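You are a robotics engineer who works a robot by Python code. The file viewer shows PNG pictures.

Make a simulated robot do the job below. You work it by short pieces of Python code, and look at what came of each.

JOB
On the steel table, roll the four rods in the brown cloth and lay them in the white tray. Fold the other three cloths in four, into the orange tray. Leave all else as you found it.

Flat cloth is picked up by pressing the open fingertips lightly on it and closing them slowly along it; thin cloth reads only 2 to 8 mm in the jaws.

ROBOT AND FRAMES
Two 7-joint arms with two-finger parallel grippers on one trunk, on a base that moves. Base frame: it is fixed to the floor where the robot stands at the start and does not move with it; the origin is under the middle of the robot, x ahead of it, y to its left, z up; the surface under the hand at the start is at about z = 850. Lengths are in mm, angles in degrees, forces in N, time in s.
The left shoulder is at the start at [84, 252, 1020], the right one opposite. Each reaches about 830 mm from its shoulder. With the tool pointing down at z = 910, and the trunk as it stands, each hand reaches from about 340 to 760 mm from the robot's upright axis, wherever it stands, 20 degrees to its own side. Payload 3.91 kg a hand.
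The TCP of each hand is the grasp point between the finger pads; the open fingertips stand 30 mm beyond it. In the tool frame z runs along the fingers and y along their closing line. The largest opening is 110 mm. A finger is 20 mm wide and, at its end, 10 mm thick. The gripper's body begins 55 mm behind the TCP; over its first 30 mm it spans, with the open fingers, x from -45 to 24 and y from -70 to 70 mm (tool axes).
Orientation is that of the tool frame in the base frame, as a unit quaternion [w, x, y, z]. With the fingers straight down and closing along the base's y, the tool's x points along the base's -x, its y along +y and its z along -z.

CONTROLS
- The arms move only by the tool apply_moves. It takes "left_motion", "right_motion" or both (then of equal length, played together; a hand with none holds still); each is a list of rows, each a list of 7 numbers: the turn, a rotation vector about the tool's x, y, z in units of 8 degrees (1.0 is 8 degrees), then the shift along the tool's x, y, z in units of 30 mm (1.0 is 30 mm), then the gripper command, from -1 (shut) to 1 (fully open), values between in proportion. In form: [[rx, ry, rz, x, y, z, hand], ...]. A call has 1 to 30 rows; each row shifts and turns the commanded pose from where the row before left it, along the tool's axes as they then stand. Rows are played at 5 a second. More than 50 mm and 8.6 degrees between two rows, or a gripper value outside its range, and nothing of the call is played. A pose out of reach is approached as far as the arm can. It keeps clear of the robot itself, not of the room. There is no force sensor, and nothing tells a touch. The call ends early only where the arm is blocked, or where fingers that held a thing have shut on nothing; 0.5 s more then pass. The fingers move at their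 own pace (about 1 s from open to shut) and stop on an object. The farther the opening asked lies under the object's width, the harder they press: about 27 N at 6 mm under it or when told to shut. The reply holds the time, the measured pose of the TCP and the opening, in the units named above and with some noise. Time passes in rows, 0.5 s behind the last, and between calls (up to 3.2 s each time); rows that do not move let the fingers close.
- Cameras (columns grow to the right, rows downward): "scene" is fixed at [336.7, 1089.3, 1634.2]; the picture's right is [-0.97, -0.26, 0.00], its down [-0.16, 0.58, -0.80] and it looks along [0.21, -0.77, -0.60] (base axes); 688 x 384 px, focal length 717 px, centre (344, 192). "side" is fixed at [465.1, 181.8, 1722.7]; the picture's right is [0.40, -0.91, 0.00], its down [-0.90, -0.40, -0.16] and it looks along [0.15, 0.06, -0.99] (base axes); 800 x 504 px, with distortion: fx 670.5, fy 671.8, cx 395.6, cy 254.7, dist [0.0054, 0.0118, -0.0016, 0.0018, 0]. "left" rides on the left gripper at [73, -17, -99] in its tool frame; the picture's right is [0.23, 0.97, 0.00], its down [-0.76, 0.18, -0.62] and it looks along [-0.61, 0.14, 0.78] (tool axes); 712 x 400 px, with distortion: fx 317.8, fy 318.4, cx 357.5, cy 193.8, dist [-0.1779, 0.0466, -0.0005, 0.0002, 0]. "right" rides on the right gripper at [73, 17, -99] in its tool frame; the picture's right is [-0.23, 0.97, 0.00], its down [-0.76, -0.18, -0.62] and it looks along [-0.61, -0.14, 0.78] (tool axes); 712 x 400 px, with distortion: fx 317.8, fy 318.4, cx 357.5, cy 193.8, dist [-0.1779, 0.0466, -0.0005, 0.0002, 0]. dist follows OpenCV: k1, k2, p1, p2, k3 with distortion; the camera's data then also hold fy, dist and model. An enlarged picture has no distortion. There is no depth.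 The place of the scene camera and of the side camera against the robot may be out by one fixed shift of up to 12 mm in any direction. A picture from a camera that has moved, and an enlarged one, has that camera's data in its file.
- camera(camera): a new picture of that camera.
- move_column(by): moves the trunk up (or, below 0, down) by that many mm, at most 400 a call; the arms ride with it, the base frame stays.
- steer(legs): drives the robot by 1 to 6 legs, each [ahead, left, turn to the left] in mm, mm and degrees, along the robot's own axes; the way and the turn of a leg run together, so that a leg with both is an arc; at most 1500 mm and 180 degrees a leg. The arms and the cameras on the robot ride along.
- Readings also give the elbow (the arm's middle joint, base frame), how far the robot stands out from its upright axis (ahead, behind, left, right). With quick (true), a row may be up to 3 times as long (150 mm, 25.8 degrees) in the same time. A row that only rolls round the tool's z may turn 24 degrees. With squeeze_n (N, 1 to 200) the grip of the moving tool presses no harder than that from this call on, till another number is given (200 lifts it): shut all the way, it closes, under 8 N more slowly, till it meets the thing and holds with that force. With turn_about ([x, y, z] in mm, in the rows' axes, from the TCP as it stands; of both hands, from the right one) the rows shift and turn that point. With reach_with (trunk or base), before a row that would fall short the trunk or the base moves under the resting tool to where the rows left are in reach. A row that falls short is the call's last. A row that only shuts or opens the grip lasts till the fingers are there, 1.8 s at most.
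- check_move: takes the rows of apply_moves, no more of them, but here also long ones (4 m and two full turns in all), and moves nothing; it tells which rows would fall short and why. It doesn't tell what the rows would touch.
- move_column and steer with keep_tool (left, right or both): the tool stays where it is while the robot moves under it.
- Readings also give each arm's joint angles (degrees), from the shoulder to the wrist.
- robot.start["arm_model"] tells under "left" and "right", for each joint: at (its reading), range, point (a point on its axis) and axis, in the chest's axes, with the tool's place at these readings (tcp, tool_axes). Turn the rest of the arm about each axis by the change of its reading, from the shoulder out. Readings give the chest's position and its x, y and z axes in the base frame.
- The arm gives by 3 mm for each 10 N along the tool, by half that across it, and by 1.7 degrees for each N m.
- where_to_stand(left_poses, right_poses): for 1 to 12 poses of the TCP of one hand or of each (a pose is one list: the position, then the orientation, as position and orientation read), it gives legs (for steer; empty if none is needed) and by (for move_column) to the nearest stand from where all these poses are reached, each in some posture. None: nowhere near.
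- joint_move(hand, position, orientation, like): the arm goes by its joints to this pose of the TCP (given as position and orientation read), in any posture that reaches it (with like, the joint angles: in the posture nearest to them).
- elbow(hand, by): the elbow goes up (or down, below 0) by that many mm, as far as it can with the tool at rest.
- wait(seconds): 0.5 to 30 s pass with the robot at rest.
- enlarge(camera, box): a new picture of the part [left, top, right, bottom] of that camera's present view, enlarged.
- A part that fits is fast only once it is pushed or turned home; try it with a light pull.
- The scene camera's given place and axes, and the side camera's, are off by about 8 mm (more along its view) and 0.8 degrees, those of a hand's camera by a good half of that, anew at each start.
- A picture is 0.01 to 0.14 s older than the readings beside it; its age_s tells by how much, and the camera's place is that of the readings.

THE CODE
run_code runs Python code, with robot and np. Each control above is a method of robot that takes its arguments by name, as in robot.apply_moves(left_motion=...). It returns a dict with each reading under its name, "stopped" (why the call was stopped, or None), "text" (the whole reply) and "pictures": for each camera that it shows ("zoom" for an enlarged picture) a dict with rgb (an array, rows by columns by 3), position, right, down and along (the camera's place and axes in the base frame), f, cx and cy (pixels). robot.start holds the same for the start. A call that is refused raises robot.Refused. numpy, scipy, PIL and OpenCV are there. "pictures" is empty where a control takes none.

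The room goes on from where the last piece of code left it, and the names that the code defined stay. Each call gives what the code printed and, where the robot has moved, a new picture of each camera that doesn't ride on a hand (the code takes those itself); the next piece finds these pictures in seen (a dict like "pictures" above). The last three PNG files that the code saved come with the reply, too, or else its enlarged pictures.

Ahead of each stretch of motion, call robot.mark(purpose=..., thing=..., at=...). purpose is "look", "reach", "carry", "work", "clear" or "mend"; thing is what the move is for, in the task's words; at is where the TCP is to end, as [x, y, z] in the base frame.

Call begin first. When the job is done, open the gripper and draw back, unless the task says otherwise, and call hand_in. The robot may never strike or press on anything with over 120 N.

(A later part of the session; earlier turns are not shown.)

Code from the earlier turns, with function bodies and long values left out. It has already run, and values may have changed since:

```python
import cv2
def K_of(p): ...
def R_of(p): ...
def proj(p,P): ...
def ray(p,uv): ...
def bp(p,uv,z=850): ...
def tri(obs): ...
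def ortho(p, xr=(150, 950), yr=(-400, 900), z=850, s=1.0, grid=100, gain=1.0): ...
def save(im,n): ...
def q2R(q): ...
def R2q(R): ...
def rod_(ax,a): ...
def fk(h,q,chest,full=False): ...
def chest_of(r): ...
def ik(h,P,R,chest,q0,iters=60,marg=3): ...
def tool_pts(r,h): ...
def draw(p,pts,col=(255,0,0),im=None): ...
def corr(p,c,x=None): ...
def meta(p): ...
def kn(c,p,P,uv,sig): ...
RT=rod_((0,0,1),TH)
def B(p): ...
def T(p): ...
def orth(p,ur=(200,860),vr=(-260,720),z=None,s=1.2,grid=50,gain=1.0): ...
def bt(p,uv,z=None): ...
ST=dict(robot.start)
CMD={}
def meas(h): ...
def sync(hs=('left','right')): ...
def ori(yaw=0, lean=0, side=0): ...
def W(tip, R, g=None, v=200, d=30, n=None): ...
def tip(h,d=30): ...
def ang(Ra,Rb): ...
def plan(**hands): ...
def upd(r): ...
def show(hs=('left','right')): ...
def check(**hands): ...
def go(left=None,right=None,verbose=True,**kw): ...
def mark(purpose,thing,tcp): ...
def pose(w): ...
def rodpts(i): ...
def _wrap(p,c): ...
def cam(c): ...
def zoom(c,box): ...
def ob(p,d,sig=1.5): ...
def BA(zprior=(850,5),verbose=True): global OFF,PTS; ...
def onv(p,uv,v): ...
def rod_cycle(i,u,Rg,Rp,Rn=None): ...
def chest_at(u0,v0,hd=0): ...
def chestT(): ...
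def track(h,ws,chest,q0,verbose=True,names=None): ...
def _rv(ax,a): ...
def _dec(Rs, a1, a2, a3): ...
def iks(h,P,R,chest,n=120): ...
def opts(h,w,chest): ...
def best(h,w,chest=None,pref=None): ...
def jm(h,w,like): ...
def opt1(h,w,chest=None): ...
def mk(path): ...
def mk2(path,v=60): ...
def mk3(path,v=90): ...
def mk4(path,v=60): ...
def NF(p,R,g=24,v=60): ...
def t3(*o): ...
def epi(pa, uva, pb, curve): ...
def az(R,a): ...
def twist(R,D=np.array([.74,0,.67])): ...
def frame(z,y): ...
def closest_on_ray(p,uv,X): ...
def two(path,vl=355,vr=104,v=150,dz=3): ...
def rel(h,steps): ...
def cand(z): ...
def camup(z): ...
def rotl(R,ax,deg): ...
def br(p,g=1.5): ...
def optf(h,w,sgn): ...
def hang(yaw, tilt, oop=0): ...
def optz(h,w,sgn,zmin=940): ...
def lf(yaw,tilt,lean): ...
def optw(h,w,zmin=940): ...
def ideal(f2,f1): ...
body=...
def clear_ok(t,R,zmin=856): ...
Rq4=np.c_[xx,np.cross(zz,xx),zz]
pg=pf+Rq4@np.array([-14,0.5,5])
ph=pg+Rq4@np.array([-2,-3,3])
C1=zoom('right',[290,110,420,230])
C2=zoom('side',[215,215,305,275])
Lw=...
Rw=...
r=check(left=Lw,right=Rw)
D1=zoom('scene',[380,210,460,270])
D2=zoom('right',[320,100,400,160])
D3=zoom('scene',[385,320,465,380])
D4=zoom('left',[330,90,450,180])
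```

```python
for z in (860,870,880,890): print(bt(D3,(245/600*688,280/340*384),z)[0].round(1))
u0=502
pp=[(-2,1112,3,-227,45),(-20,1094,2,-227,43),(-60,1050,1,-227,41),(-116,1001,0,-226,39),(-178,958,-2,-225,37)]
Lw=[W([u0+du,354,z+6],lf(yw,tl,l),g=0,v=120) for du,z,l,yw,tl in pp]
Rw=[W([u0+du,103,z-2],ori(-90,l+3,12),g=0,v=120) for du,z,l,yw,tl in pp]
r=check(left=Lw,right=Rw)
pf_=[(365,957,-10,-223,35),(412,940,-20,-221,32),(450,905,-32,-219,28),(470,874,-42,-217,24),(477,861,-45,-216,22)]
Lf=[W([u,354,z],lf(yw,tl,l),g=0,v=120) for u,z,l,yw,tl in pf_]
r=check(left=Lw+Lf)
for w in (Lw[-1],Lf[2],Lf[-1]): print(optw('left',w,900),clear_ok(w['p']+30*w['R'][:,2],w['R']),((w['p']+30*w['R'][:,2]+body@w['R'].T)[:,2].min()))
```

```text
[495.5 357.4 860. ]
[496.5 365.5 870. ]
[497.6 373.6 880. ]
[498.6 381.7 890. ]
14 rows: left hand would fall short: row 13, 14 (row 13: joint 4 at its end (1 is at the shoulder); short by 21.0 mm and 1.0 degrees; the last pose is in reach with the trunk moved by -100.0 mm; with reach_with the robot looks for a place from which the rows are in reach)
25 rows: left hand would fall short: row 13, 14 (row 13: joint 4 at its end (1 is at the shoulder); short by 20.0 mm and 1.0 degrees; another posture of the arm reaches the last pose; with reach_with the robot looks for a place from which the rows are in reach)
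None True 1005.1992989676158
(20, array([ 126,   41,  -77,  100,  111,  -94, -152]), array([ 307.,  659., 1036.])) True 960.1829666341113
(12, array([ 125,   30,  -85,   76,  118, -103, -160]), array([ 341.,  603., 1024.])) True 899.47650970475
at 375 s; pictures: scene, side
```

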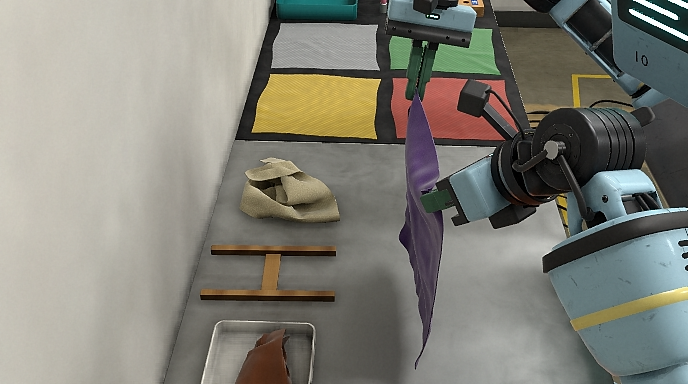

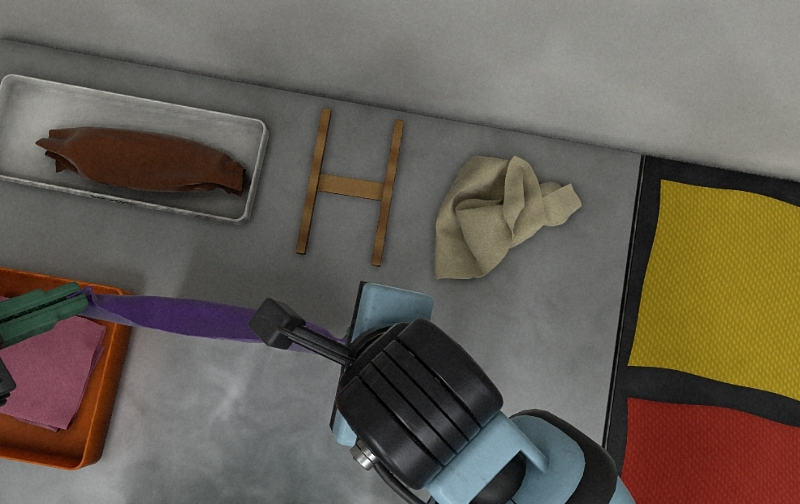

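```python
u0=510
pp=[(-2,1112,3,-227,45),(-20,1094,0,-227,43),(-60,1050,-4,-227,41),(-116,1001,-9,-227,38),(-176,958,-15,-227,35)]
Lw=[W([u0+du,354,z+6],lf(yw,tl,l),g=0,v=120) for du,z,l,yw,tl in pp]
Rw=[W([u0+du,103,z-2],ori(-90,l*0.5+3,12),g=0,v=120) for du,z,l,yw,tl in pp]
r=check(left=Lw,right=Rw)
if 'short' not in r['text']:
    mark('work','purple cloth: lay it out flat',Rw[-1])
    go(left=Lw,right=Rw)
    ps=cam('side'); save(orth(ps,(280,620),(20,440),846,2.5,50,1.4),'a')
    pl=cam('left'); pr=cam('right'); save(np.vstack([br(pl,1.3),br(pr,1.3)]),'b')
    z=zoom('scene',[380,150,620,384]); save(br(z,1.3),'c')
```

```text
14 rows: every row is in reach
14 rows, t 378.3
left tip [332.8 353.8 963.2] err [-1.2 -0.3 -0.8] 0.4 open 2.0 q [ 131   58  -66  136  108  -82 -141] elb [ 235.  730. 1056.]
right tip [333.8 101.2 955.6] err [-0.3 -1.8 -0.4] 0.6 open 2.0 q [150  42 -89 123 -59  83  -9] elb [ 280. -243. 1134.]
at 378 s; pictures: scene, side, a.png, b.png, c.png
```

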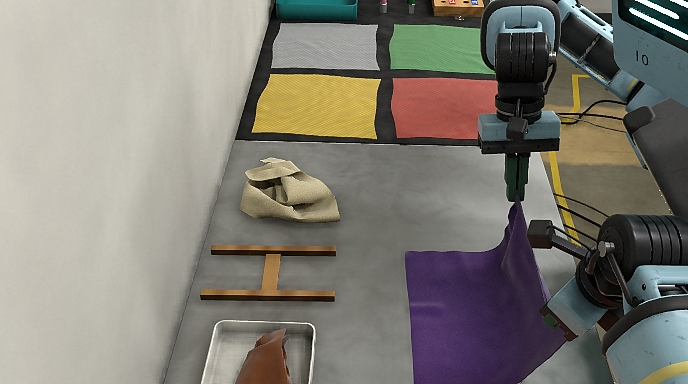

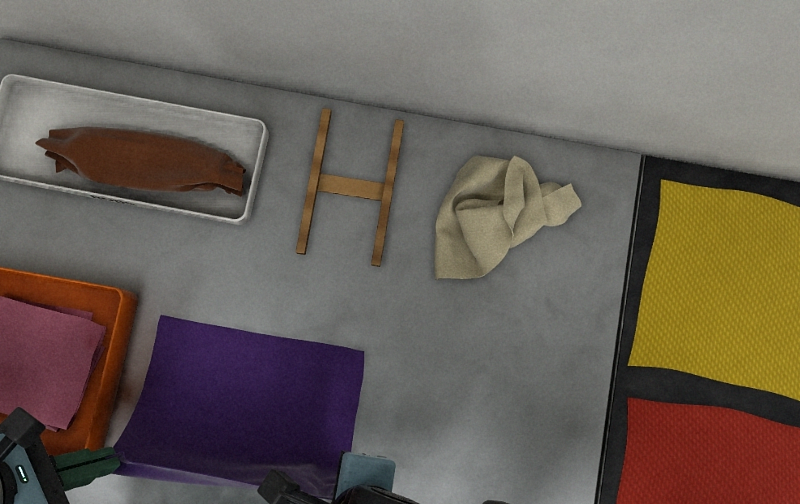

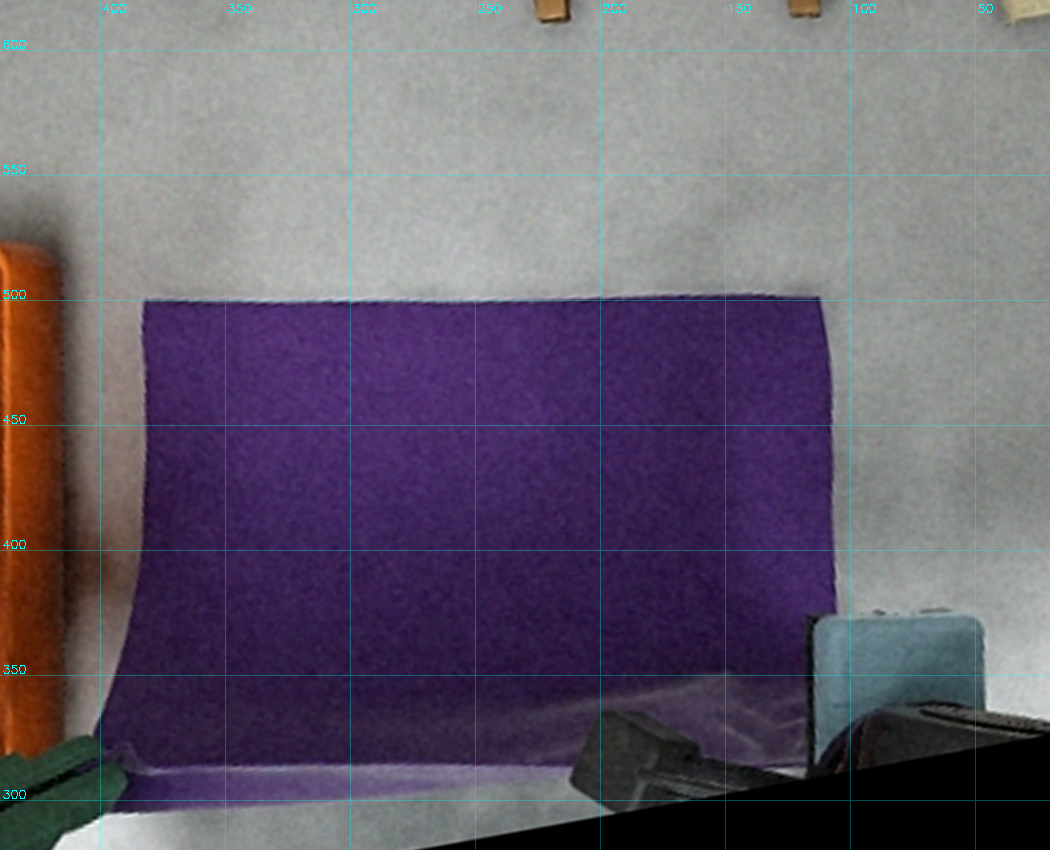

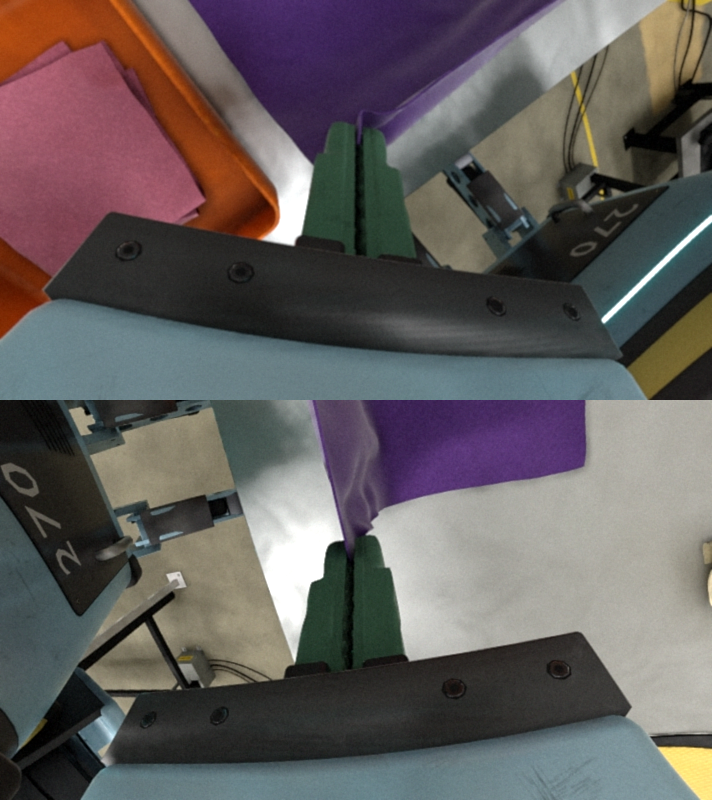

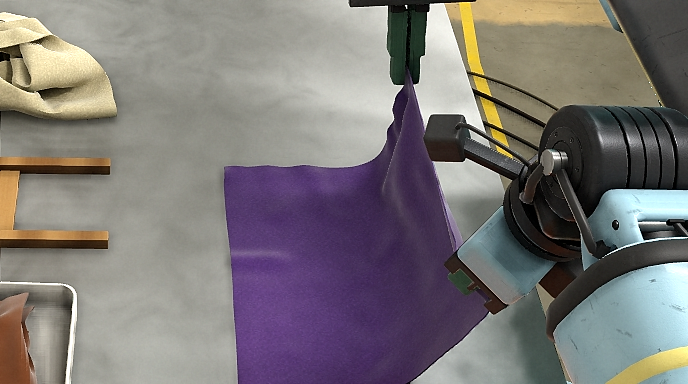

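```python
pfl=[(372,360,958,-18,-224,33),(418,365,940,-25,-221,31),(456,369,906,-35,-219,28),(476,371,875,-43,-217,24),(483,371,861.5,-45,-216,22)]
pfr=[(370,109,957,-10,10),(416,114.5,940,-19,9),(453,118.5,907,-30,7),(474,120.5,876,-38,5),(480,120.5,863.5,-40,4)]
Lw=[W([u,v,z],lf(yw,tl,l),g=0,v=130) for u,v,z,l,yw,tl in pfl]
Rw=[W([u,v,z],ori(-90,l,sd),g=0,v=130) for u,v,z,l,sd in pfr]
for w in Lw: 
    t=w['p']+30*w['R'][:,2]; print(clear_ok(t,w['R']),end=' ')
R=Lw[-1]['R']; print(R.round(2)); print((t+body@R.T).round())
r=check(left=Lw,right=Rw)
if 'short' not in r['text']:
    mark('work','purple cloth: first fold',Rw[-1])
    go(left=Lw,right=Rw)
    ps=cam('side'); save(orth(ps,(280,620),(20,440),846,2.5,50,1.4),'a')
    pl=cam('left'); pr=cam('right'); save(np.vstack([br(pl,1.3),br(pr,1.3)]),'b')
    z=zoom('scene',[340,170,600,384]); save(br(z,1.3),'c')
```

```text
True True True True True [[ 0.8  -0.42 -0.44]
 [-0.54 -0.81 -0.22]
 [-0.27  0.42 -0.87]]
[[ 514.  471.  918.]
 [ 527.  477.  944.]
 [ 456.  358.  976.]
 [ 469.  364. 1003.]
 [ 569.  433.  900.]
 [ 582.  440.  926.]
 [ 511.  320.  958.]
 [ 524.  327.  984.]
 [ 608.  404.  961.]
 [ 590.  395.  926.]
 [ 591.  371.  978.]
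 [ 574.  363.  943.]
 [ 640.  382.  951.]
 [ 622.  373.  916.]
 [ 623.  350.  967.]
 [ 605.  341.  932.]]
11 rows: every row is in reach
11 rows, t 381.0
left tip [482.4 371.2 861.1] err [-0.5  0.2 -0.4] 0.2 open 2.0 q [ 123   31  -81   75  115 -106 -161] elb [ 339.  608. 1015.]
right tip [480.4 120.  863.5] err [ 0.4 -0.5  0.1] 0.6 open 2.0 q [ 132   10 -104   52  -47  112  -47] elb [ 370.  -69. 1054.]
at 381 s; pictures: scene, side, a.png, b.png, c.png
```

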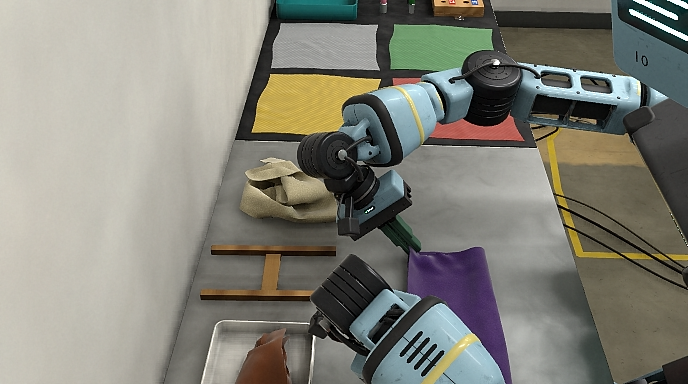

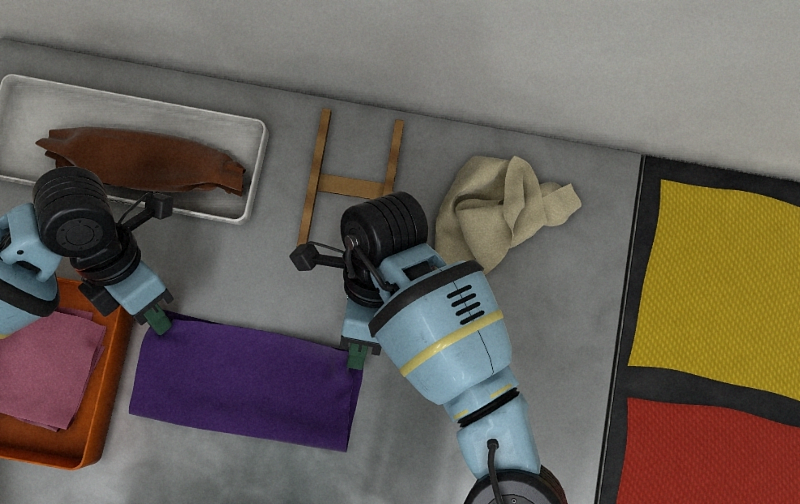

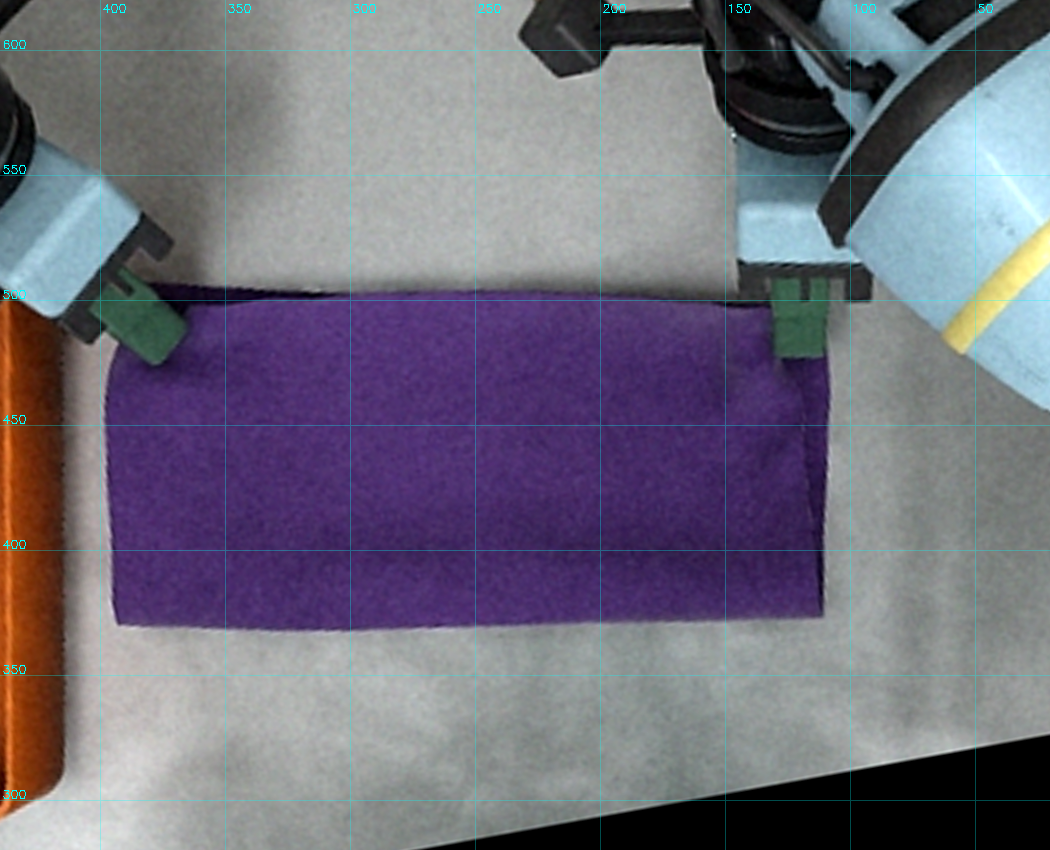

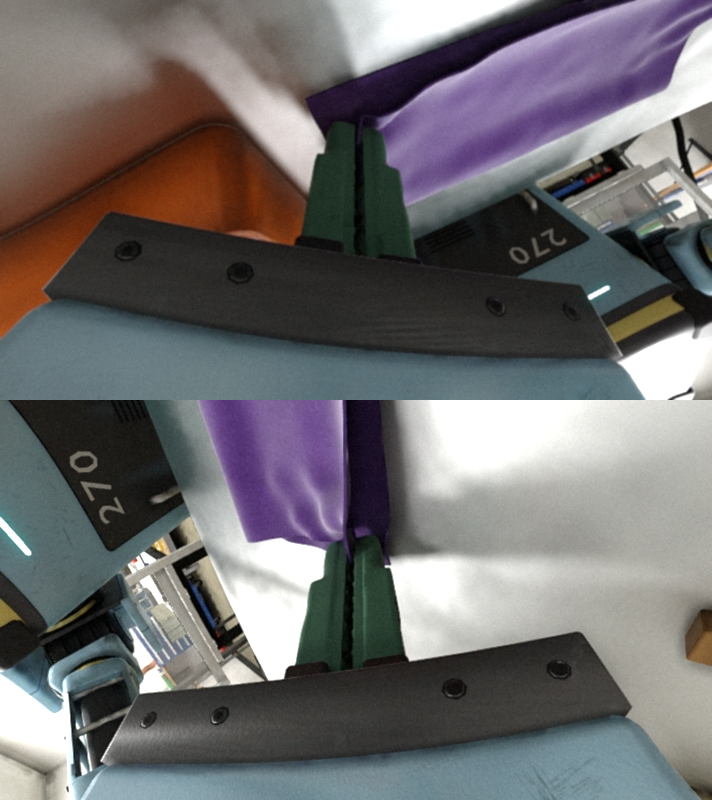

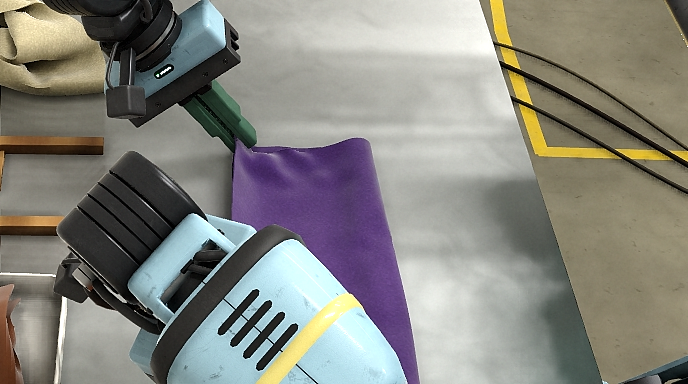

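```python
RL=CMD['left'][1]; RR=CMD['right'][1]
tl=np.array([488,364,861.5]); tr=np.array([481,113,863.5])
tl1=tl+RL[:,1]*8.5; tr1=tr-RR[:,1]*8.5
Lw=[W(tl,RL,g=0,n=2),W(tl1,RL,g=19,n=3),W(tl1+[21,11,1],RL,g=19,v=70),W(tl1+[36,14,24],lf(-214,21,-40),g=19,v=120),W(tl1+[34,8,70],lf(-205,14,-26),g=30,v=200)]
Rw=[W(tr,RR,g=0,n=2),W(tr1,RR,g=19,n=3),W(tr1+[23,-4,1],RR,g=19,v=70),W(tr1+[40,-7,22],ori(-90,-35,3),g=19,v=120),W(tr1+[46,-22,70],ori(-90,-20,0),g=24,v=200)]
r=check(left=Lw,right=Rw)
if 'short' not in r['text']:
    mark('clear','purple cloth',Rw[-1])
    go(left=Lw,right=Rw)
    ps=cam('side'); save(orth(ps,(280,620),(20,440),846,2.5,50,1.4),'a')
    pl=cam('left'); pr=cam('right'); save(np.vstack([br(pl,1.3),br(pr,1.3)]),'b')
    z=zoom('scene',[340,170,600,384]); save(br(z,1.3),'c')
```

```text
12 rows: every row is in reach
12 rows, t 384.1
left tip [517.7 365.2 934.5] err [-0.7  0.2 -0.6] 0.3 open 30.2 q [ 134   27  -82   73  109 -108 -152] elb [ 343.  587. 1074.]
right tip [520.9  90.2 939.3] err [ 0.4 -0.3  0.4] 0.6 open 24.9 q [ 146   14 -107   59  -53  106  -47] elb [ 350.  -94. 1131.]
at 384 s; pictures: scene, side, a.png, b.png, c.png
```

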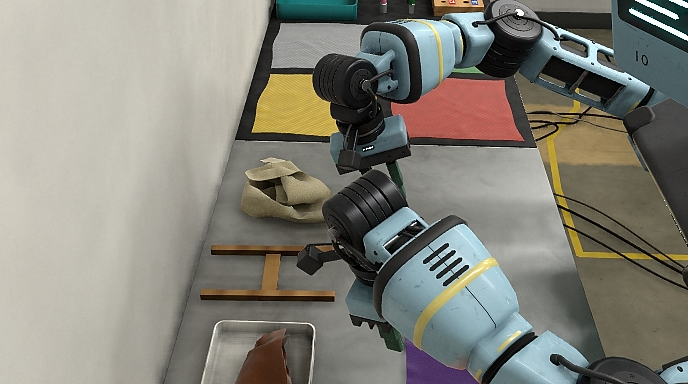

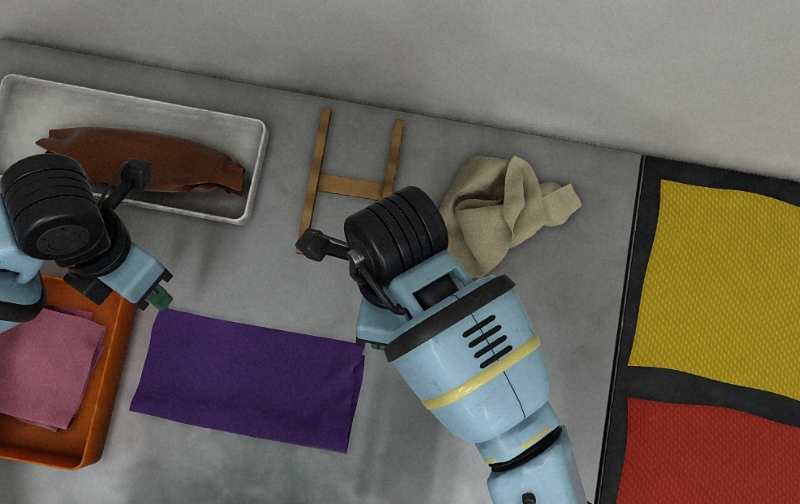

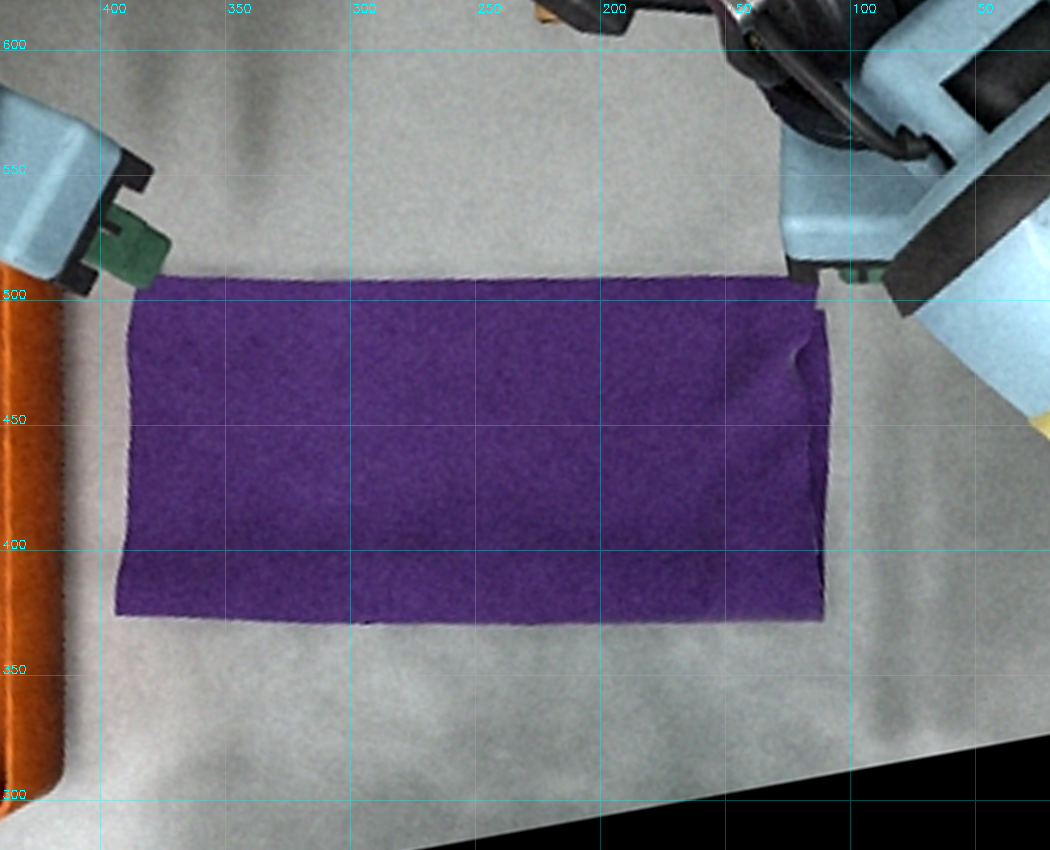

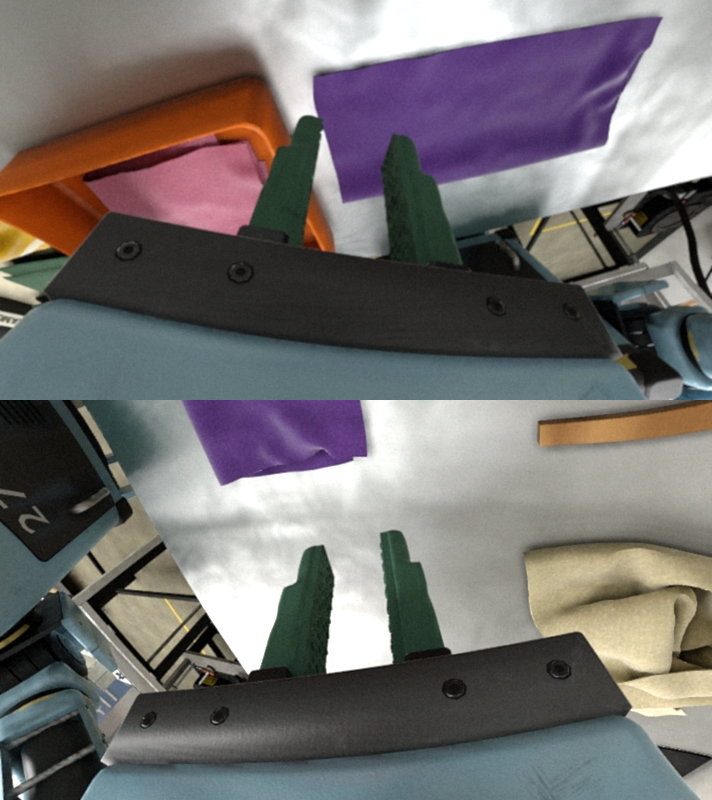

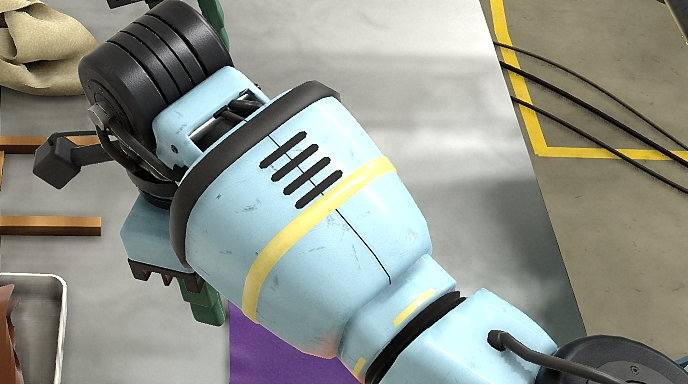

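```python
G1=zoom('scene',[232,150,346,228]); save(br(G1,1.15),'a')
G2=zoom('side',[425,145,595,255]); save(br(G2,1.3),'b')
G3=zoom('right',[500,130,712,330]); save(br(G3,1.2),'c')
```

```text
at 384 s; pictures: a.png, b.png, c.png
```

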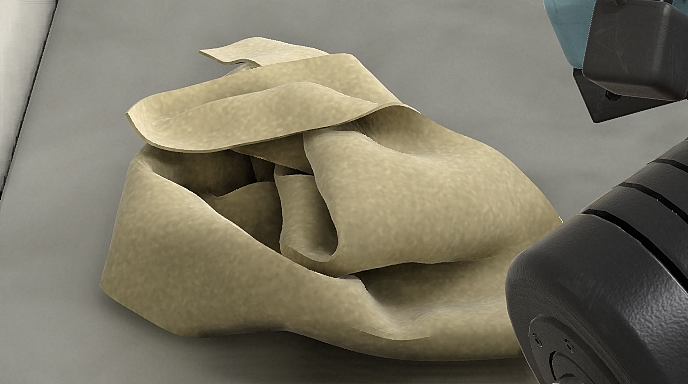

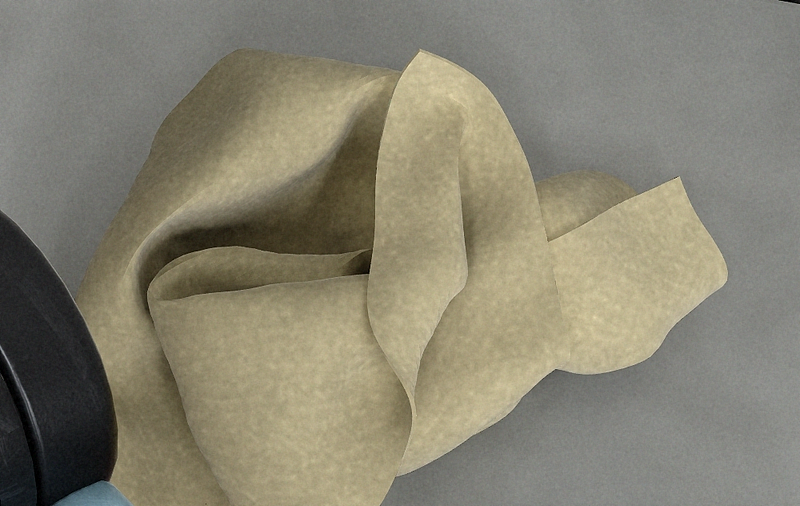

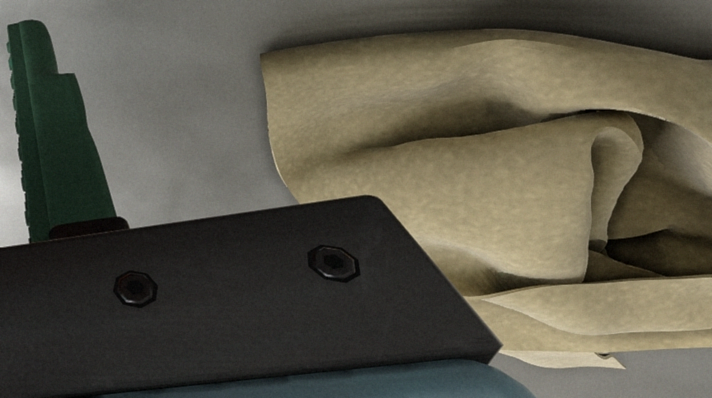

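```python
cA=t3((G1,(127,114)),(G2,(420,50)))
cB=t3((G1,(200,50)),(G2,(681,177)))
print('Ea')
for uv in [(402,80),(388,115),(377,180),(370,270)]: epi(G2,uv,G1,[(127,114),(135,130),(150,144),(185,151),(230,146),(300,132),(350,120)])
print('Eb')
for uv in [(450,62),(480,85),(515,140),(540,210)]: epi(G2,uv,G1,[(127,114),(135,104),(165,91),(230,75),(290,62),(345,54)])
print('rim')
t3((G1,(147,146)),(G2,(400,72))); t3((G1,(101,286)),(G2,(238,50))); t3((G1,(352,277)),(G2,(138,268)))
print({k:ST[k] for k in ST if not k.startswith(('left','right','pictures','text'))})
for hd in (-70,-85,-100):
    zz=np.array([np.cos(np.radians(hd))*0.77,np.sin(np.radians(hd))*0.77,-0.64]); xx=np.array([np.sin(np.radians(hd)),-np.cos(np.radians(hd)),0]); R=np.c_[xx,np.cross(zz,xx),zz]
    w=W(cA+zz*18+xx*7,R)
    r=robot.where_to_stand(right_poses=[[float(x) for x in B(w['p'])]+R2q(RT@R)]); print(hd,r['text'])
```

```text
[778.1 -34.3 891.6] [0.5 0.5]
[ 764.4 -117.3  862.2] [0.3 0.3]
Ea
[772.1 -31.7 883. ] 0.0
[762.2 -29.7 880.2] 0.0
[742.5 -29.4 881.9] 0.0
[715.  -30.6 888.4] 0.1
Eb
[778.8 -43.9 885.5] 0.0
[773.9 -53.3 884.5] 0.1
[760.8 -65.7 882.2] 0.0
[742.  -75.6 881.8] 0.1
rim
[772.8 -30.9 880.8] [2.1 2.1]
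[783.1  13.  850.7] [0. 0.]
[699.2  32.8 876. ] [7.7 7.7]
{'stopped': None, 'clock': 384.1, 'trunk travel left (down, up)': [-281.0, 233.0], 'robot x, y, heading': [-96.3, 192.4, 13.4], 'stands out': [700.0, 320.0, 450.0, 380.0], 'chest position': [-27.4, 209.7, 1032.5], 'chest axes': [[0.8011, 0.1899, -0.5676], [-0.2307, 0.973, 0.0], [0.5523, 0.1309, 0.8233]], 'arm_model': {'left': {'at': [36.71, 121.38, 23.74, 109.92, 128.94, -100.2, 29.51], 'range': [[-66.0, 170.0], [-23.0, 147.0], [-147.0, 147.0], [2.0, 144.0], [-164.0, 164.0], [-115.0, 115.0], [-172.0, 172.0]], 'point': [[20.0, 182.0, 0.0], [20.0, 252.0, 0.0], [-11.1, 337.2, 41.7], [-67.7, 529.8, 163.6], [-11.9, 503.8, 245.9], [114.1, 401.9, 377.7], [145.3, 401.8, 332.5]], 'axis': [[0.0, -1.0, 0.0], [0.8017, 0.0, 0.5978], [0.3113, -0.8537, -0.4175], [0.7899, 0.4767, -0.3858], [-0.6028, 0.4879, -0.6313], [-0.4088, -0.8683, -0.2808], [-0.5676, 0.001, 0.8233]], 'slides': [False, False, False, False, False, False, False], 'tcp': [221.9, 401.7, 221.3], 'tool_axes': [[-0.8233, 0.0039, -0.5676], [0.0038, 1.0, 0.0014], [0.5676, -0.001, -0.8233]]}, 'right': {'at': [151.88, 12.82, -71.16, 100.12, -57.98, 107.77, -83.32], 'range': [[-66.0, 170.0], [-23.0, 147.0], [-147.0, 147.0], [2.0, 144.0], [-164.0, 164.0], [-115.0, 115.0], [-172.0, 172.0]], 'point': [[20.0, -182.0, 0.0], [20.0, -252.0, 0.0], [65.9, -274.1, 85.9], [167.4, -298.1, 296.3], [154.0, -206.7, 341.3], [99.0, -8.8, 379.1], [130.3, -9.1, 333.9]], 'axis': [[0.0, -1.0, 0.0], [0.882, 0.0, -0.4713], [0.4596, -0.2218, 0.86], [-0.8685, -0.3148, 0.3829], [-0.2637, 0.9475, 0.1809], [-0.8164, -0.1193, -0.5651], [0.5698, -0.0067, -0.8218]], 'slides': [False, False, False, False, False, False, False], 'tcp': [207.2, -10.0, 223.0], 'tool_axes': [[-0.8218, -0.003, -0.5698], [0.0014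, 1.0, -0.0072], [0.5698, -0.0067, -0.8218]]}}, 'stopped in row 5 (left hand)': 'the held thing left the tool; the commanded pose is now the measured one'}
-70 legs: [[75.0, 0.0, 0.0], [0.0, 0.0, 30.0]]
by: 0.0
-85 legs: [[75.0, 75.0, 0.0], [0.0, 0.0, 30.0]]
by: 0.0
-100 legs: [[225.0, 75.0, 0.0], [0.0, 0.0, 30.0]]
by: 200.0
at 384 s; pictures: scene, side
```

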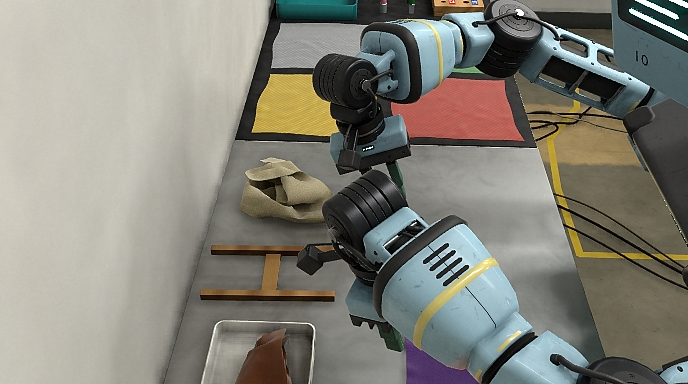

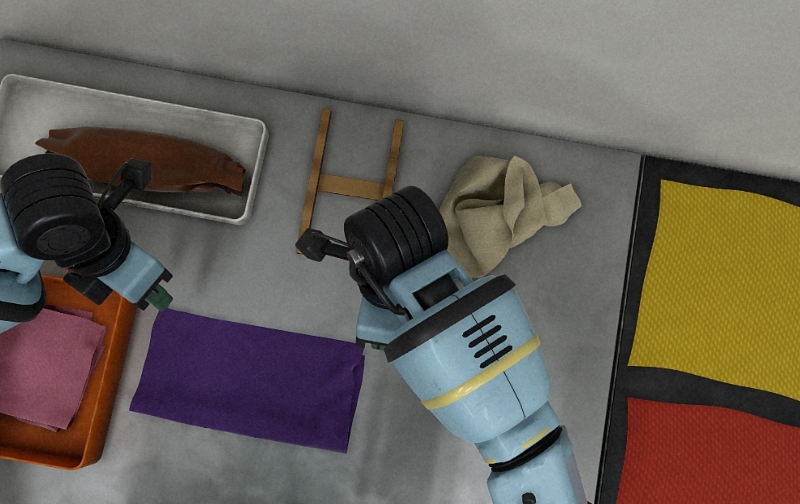

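```python
def flat(hd,el,roll=0):
    h=np.radians(hd); e=np.radians(el); z=np.array([np.cos(h)*np.cos(e),np.sin(h)*np.cos(e),-np.sin(e)]); x=np.array([-np.sin(h),np.cos(h),0]); return rotl(np.c_[x,np.cross(z,x),z],(0,0,1),roll)
Re=flat(-57,36); print(Re.round(2))
eA=np.array([738,-29.5,883.]); ge=eA+Re[:,2]*16-Re[:,1]*2; pre=ge-Re[:,2]*55
print(optz('right',W(ge,Re),1),optz('right',W(pre,Re),1))
Lw=[W([480,305,925],ori(-192,-12,-6),g=44,v=200),W([439.5,247,880],ori(-180,0),g=44,v=200),W([439.5,247,851],ori(-180,0),g=44,v=80)]
Rw=[W([580,45,965],ori(-112,0,-12),g=24,v=200),W(pre-Re[:,2]*40,Re,g=22,v=200),W(pre,Re,g=22,v=120)]
r=check(left=Lw,right=Rw)
```

```text
[[ 0.84  0.32  0.44]
 [ 0.54 -0.49 -0.68]
 [ 0.    0.81 -0.59]]
(26, array([ 125,    3,  -98,   35, -138,   87,    3]), array([ 372.,  -28., 1020.])) (25, array([ 135,    2, -114,   45, -120,   90,   11]), array([ 369.,  -24., 1068.]))
16 rows: every row is in reach
at 384 s; pictures: scene, side
```

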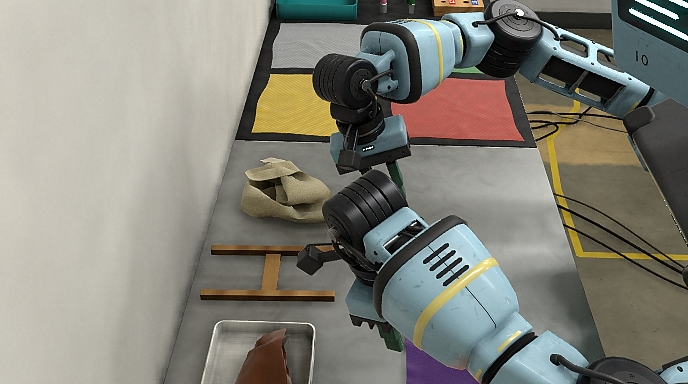

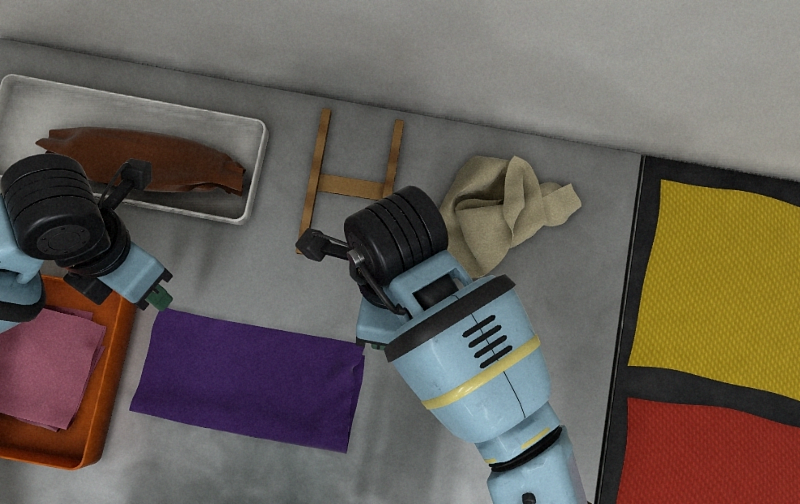

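```python
ge=eA+Re[:,2]*16+Re[:,1]*3; pre=ge-Re[:,2]*55
Rw=[W([590,40,960],ori(-112,2,-14),g=24,v=200),W(pre-Re[:,2]*25+[-10,0,6],Re,g=22,v=200),W(pre,Re,g=22,v=120)]
r=check(left=Lw,right=Rw)
if 'short' not in r['text']:
    mark('reach','purple cloth: middle of the folded strip',Lw[-1])
    go(left=Lw,right=Rw)
    pl=cam('left'); pr=cam('right'); save(np.vstack([br(pl,1.3),br(pr,1.1)]),'b')
    save(orth(pl,(340,540),(80,420),849,2.5,50,1.5),'a')
    H1=zoom('right',[220,0,480,200]); save(br(H1,1.2),'c')
```

```text
16 rows: every row is in reach
16 rows, t 387.8
left tip [439.2 246.8 850.8] err [-0.2 -0.1 -0.2] 0.3 open 45.2 q [ 132   20  -90  100   97  -91 -100] elb [ 359.  545. 1062.]
right tip [723.   -3.4 908.9] err [1.  0.9 0.7] 0.8 open 22.0 q [ 139    0 -124   44 -109   85   11] elb [ 365.  -16. 1086.]
at 388 s; pictures: scene, side, b.png, a.png, c.png
```

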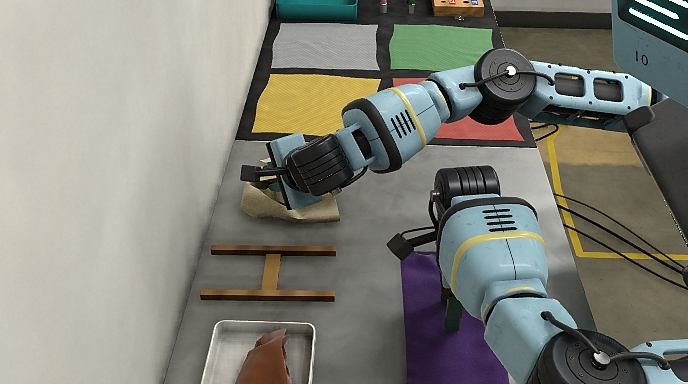

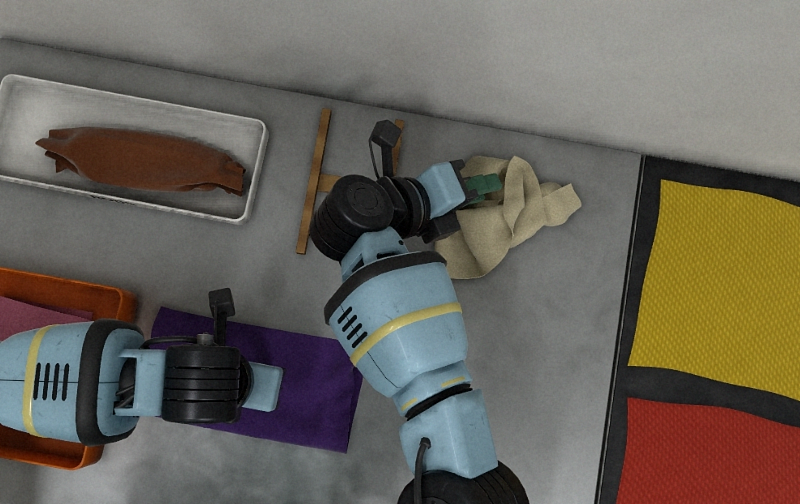

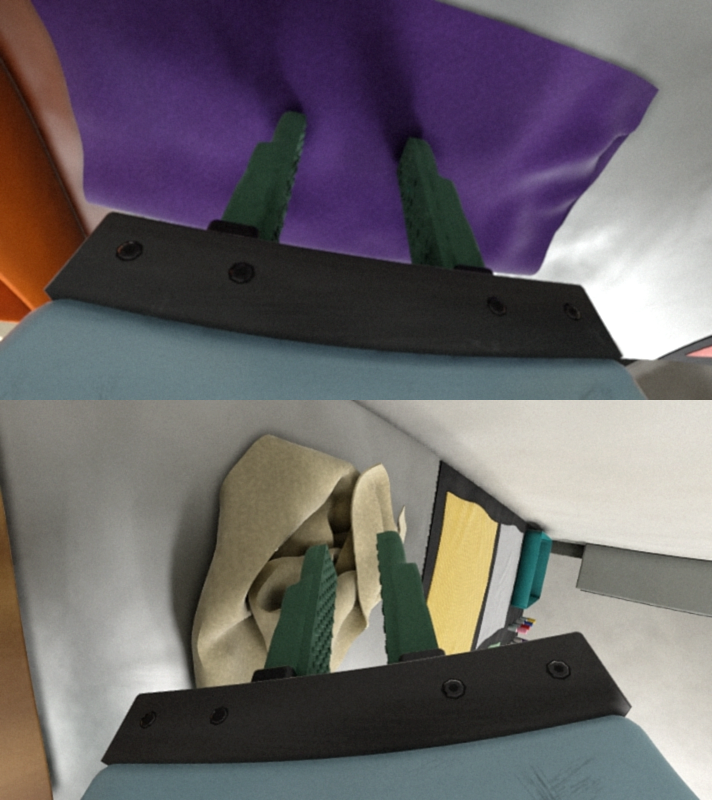

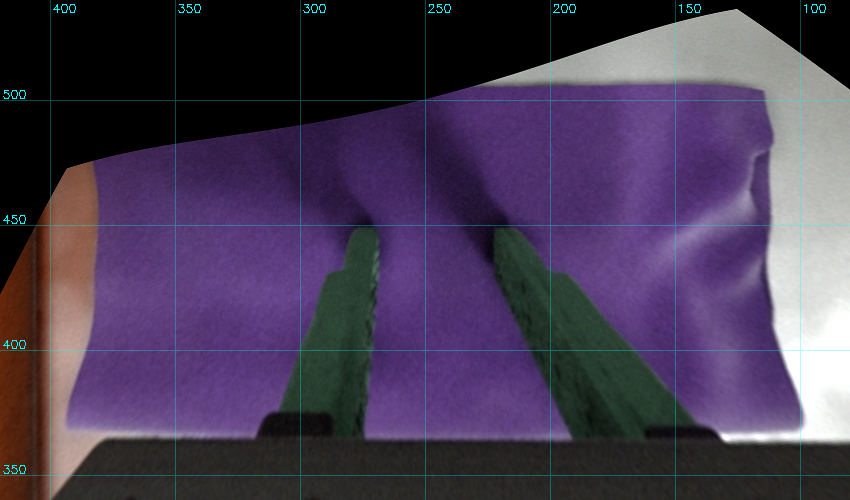

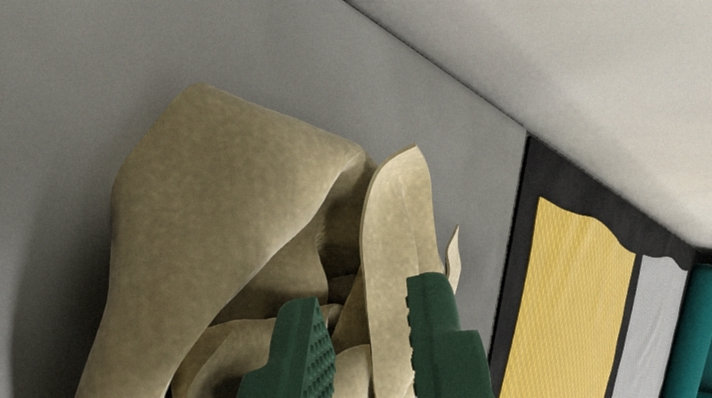

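```python
Rl=ori(-180,0)
mark('reach','purple cloth: middle of the folded strip',W([439,247.5,845.8],Rl))
go(left=[W([439,247.5,845.8],Rl,g=44,v=30)])
e=(meas('left')[0]-CMD['left'][0])[2]; print(e)
if 1.2<e<3.5:
    go(left=[W([439,247.5,845.8],Rl,g=0,n=9),W([439,247.5,845.8],Rl,g=0,n=1)])
pl=cam('left'); save(br(pl,1.4),'a')
z=zoom('scene',[380,230,560,384]); save(br(z,1.3),'b')
```

```text
1 rows, t 388.6
left tip [439.1 247.  847. ] err [ 0.1 -0.3  1.2] 0.4 open 42.3 q [ 131   20  -90  100   97  -90 -100] elb [ 359.  546. 1060.]
1.2000000000000455
10 rows, t 392.4
left tip [438.9 247.9 846.7] err [-0.3  0.5  0.9] 0.4 open 9.0 q [131  20 -90 100  96 -90 -99] elb [ 358.  547. 1060.]
at 392 s; pictures: scene, side, a.png, b.png
```

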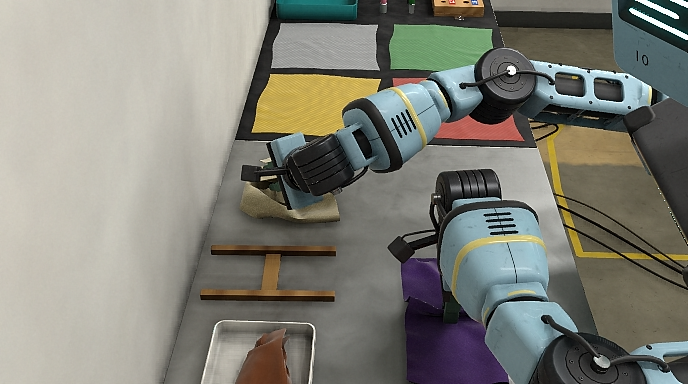

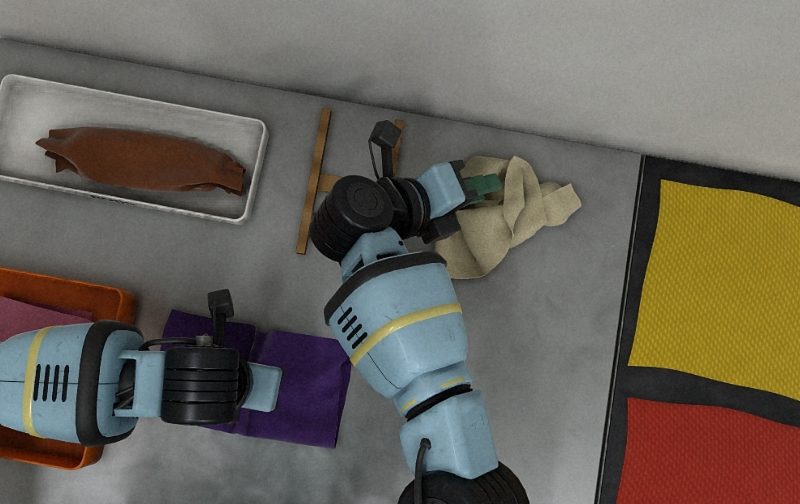

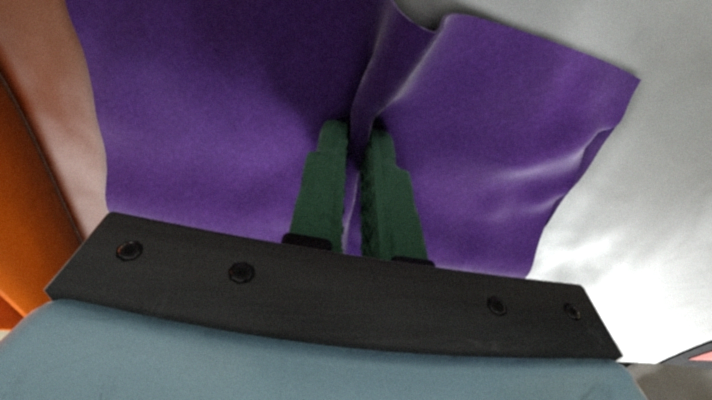

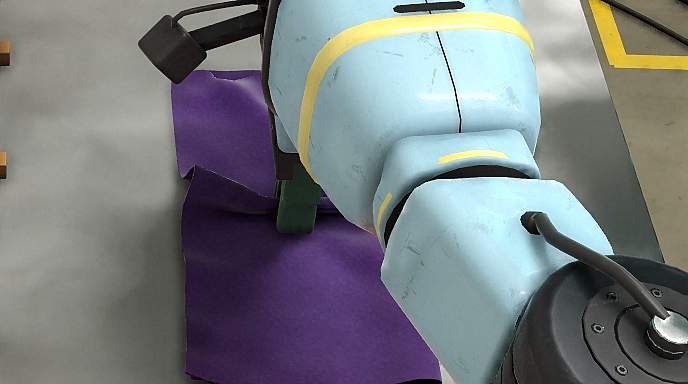

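```python
Lw=[W([439,248,885],Rl,g=0,v=80),W([436,252,962],Rl,g=0,v=110),W([428,280,990],Rl,g=0,v=110),W([416,325,993],Rl,g=0,v=110)]
Lw2=[W([416,420,992],ori(-180,0,0),g=0,v=130),W([416,490,966],ori(-180,0,-6),v=110),W([416,540,924],ori(-180,0,-15),v=100),W([416,565,890],ori(-180,0,-22),v=80),W([416,575,873],ori(-180,0,-25),v=60)]
r=check(left=Lw+Lw2)
if 'short' not in r['text']:
    mark('work','purple cloth: second fold',Lw[-1])
    go(left=Lw)
    pl=cam('left'); save(br(pl,1.3),'a')
    z=zoom('scene',[380,200,600,384]); save(br(z,1.4),'b')
    ps=cam('side'); save(orth(ps,(260,560),(200,660),897,2.2,50,1.3),'c')
```

```text
29 rows: every row is in reach
12 rows, t 395.3
left tip [415.7 325.4 992.4] err [-0.4  0.5 -0.6] 0.3 open 8.7 q [ 144   31  -81  103  111 -104 -103] elb [ 320.  607. 1127.]
at 396 s; pictures: scene, side, a.png, b.png, c.png
```

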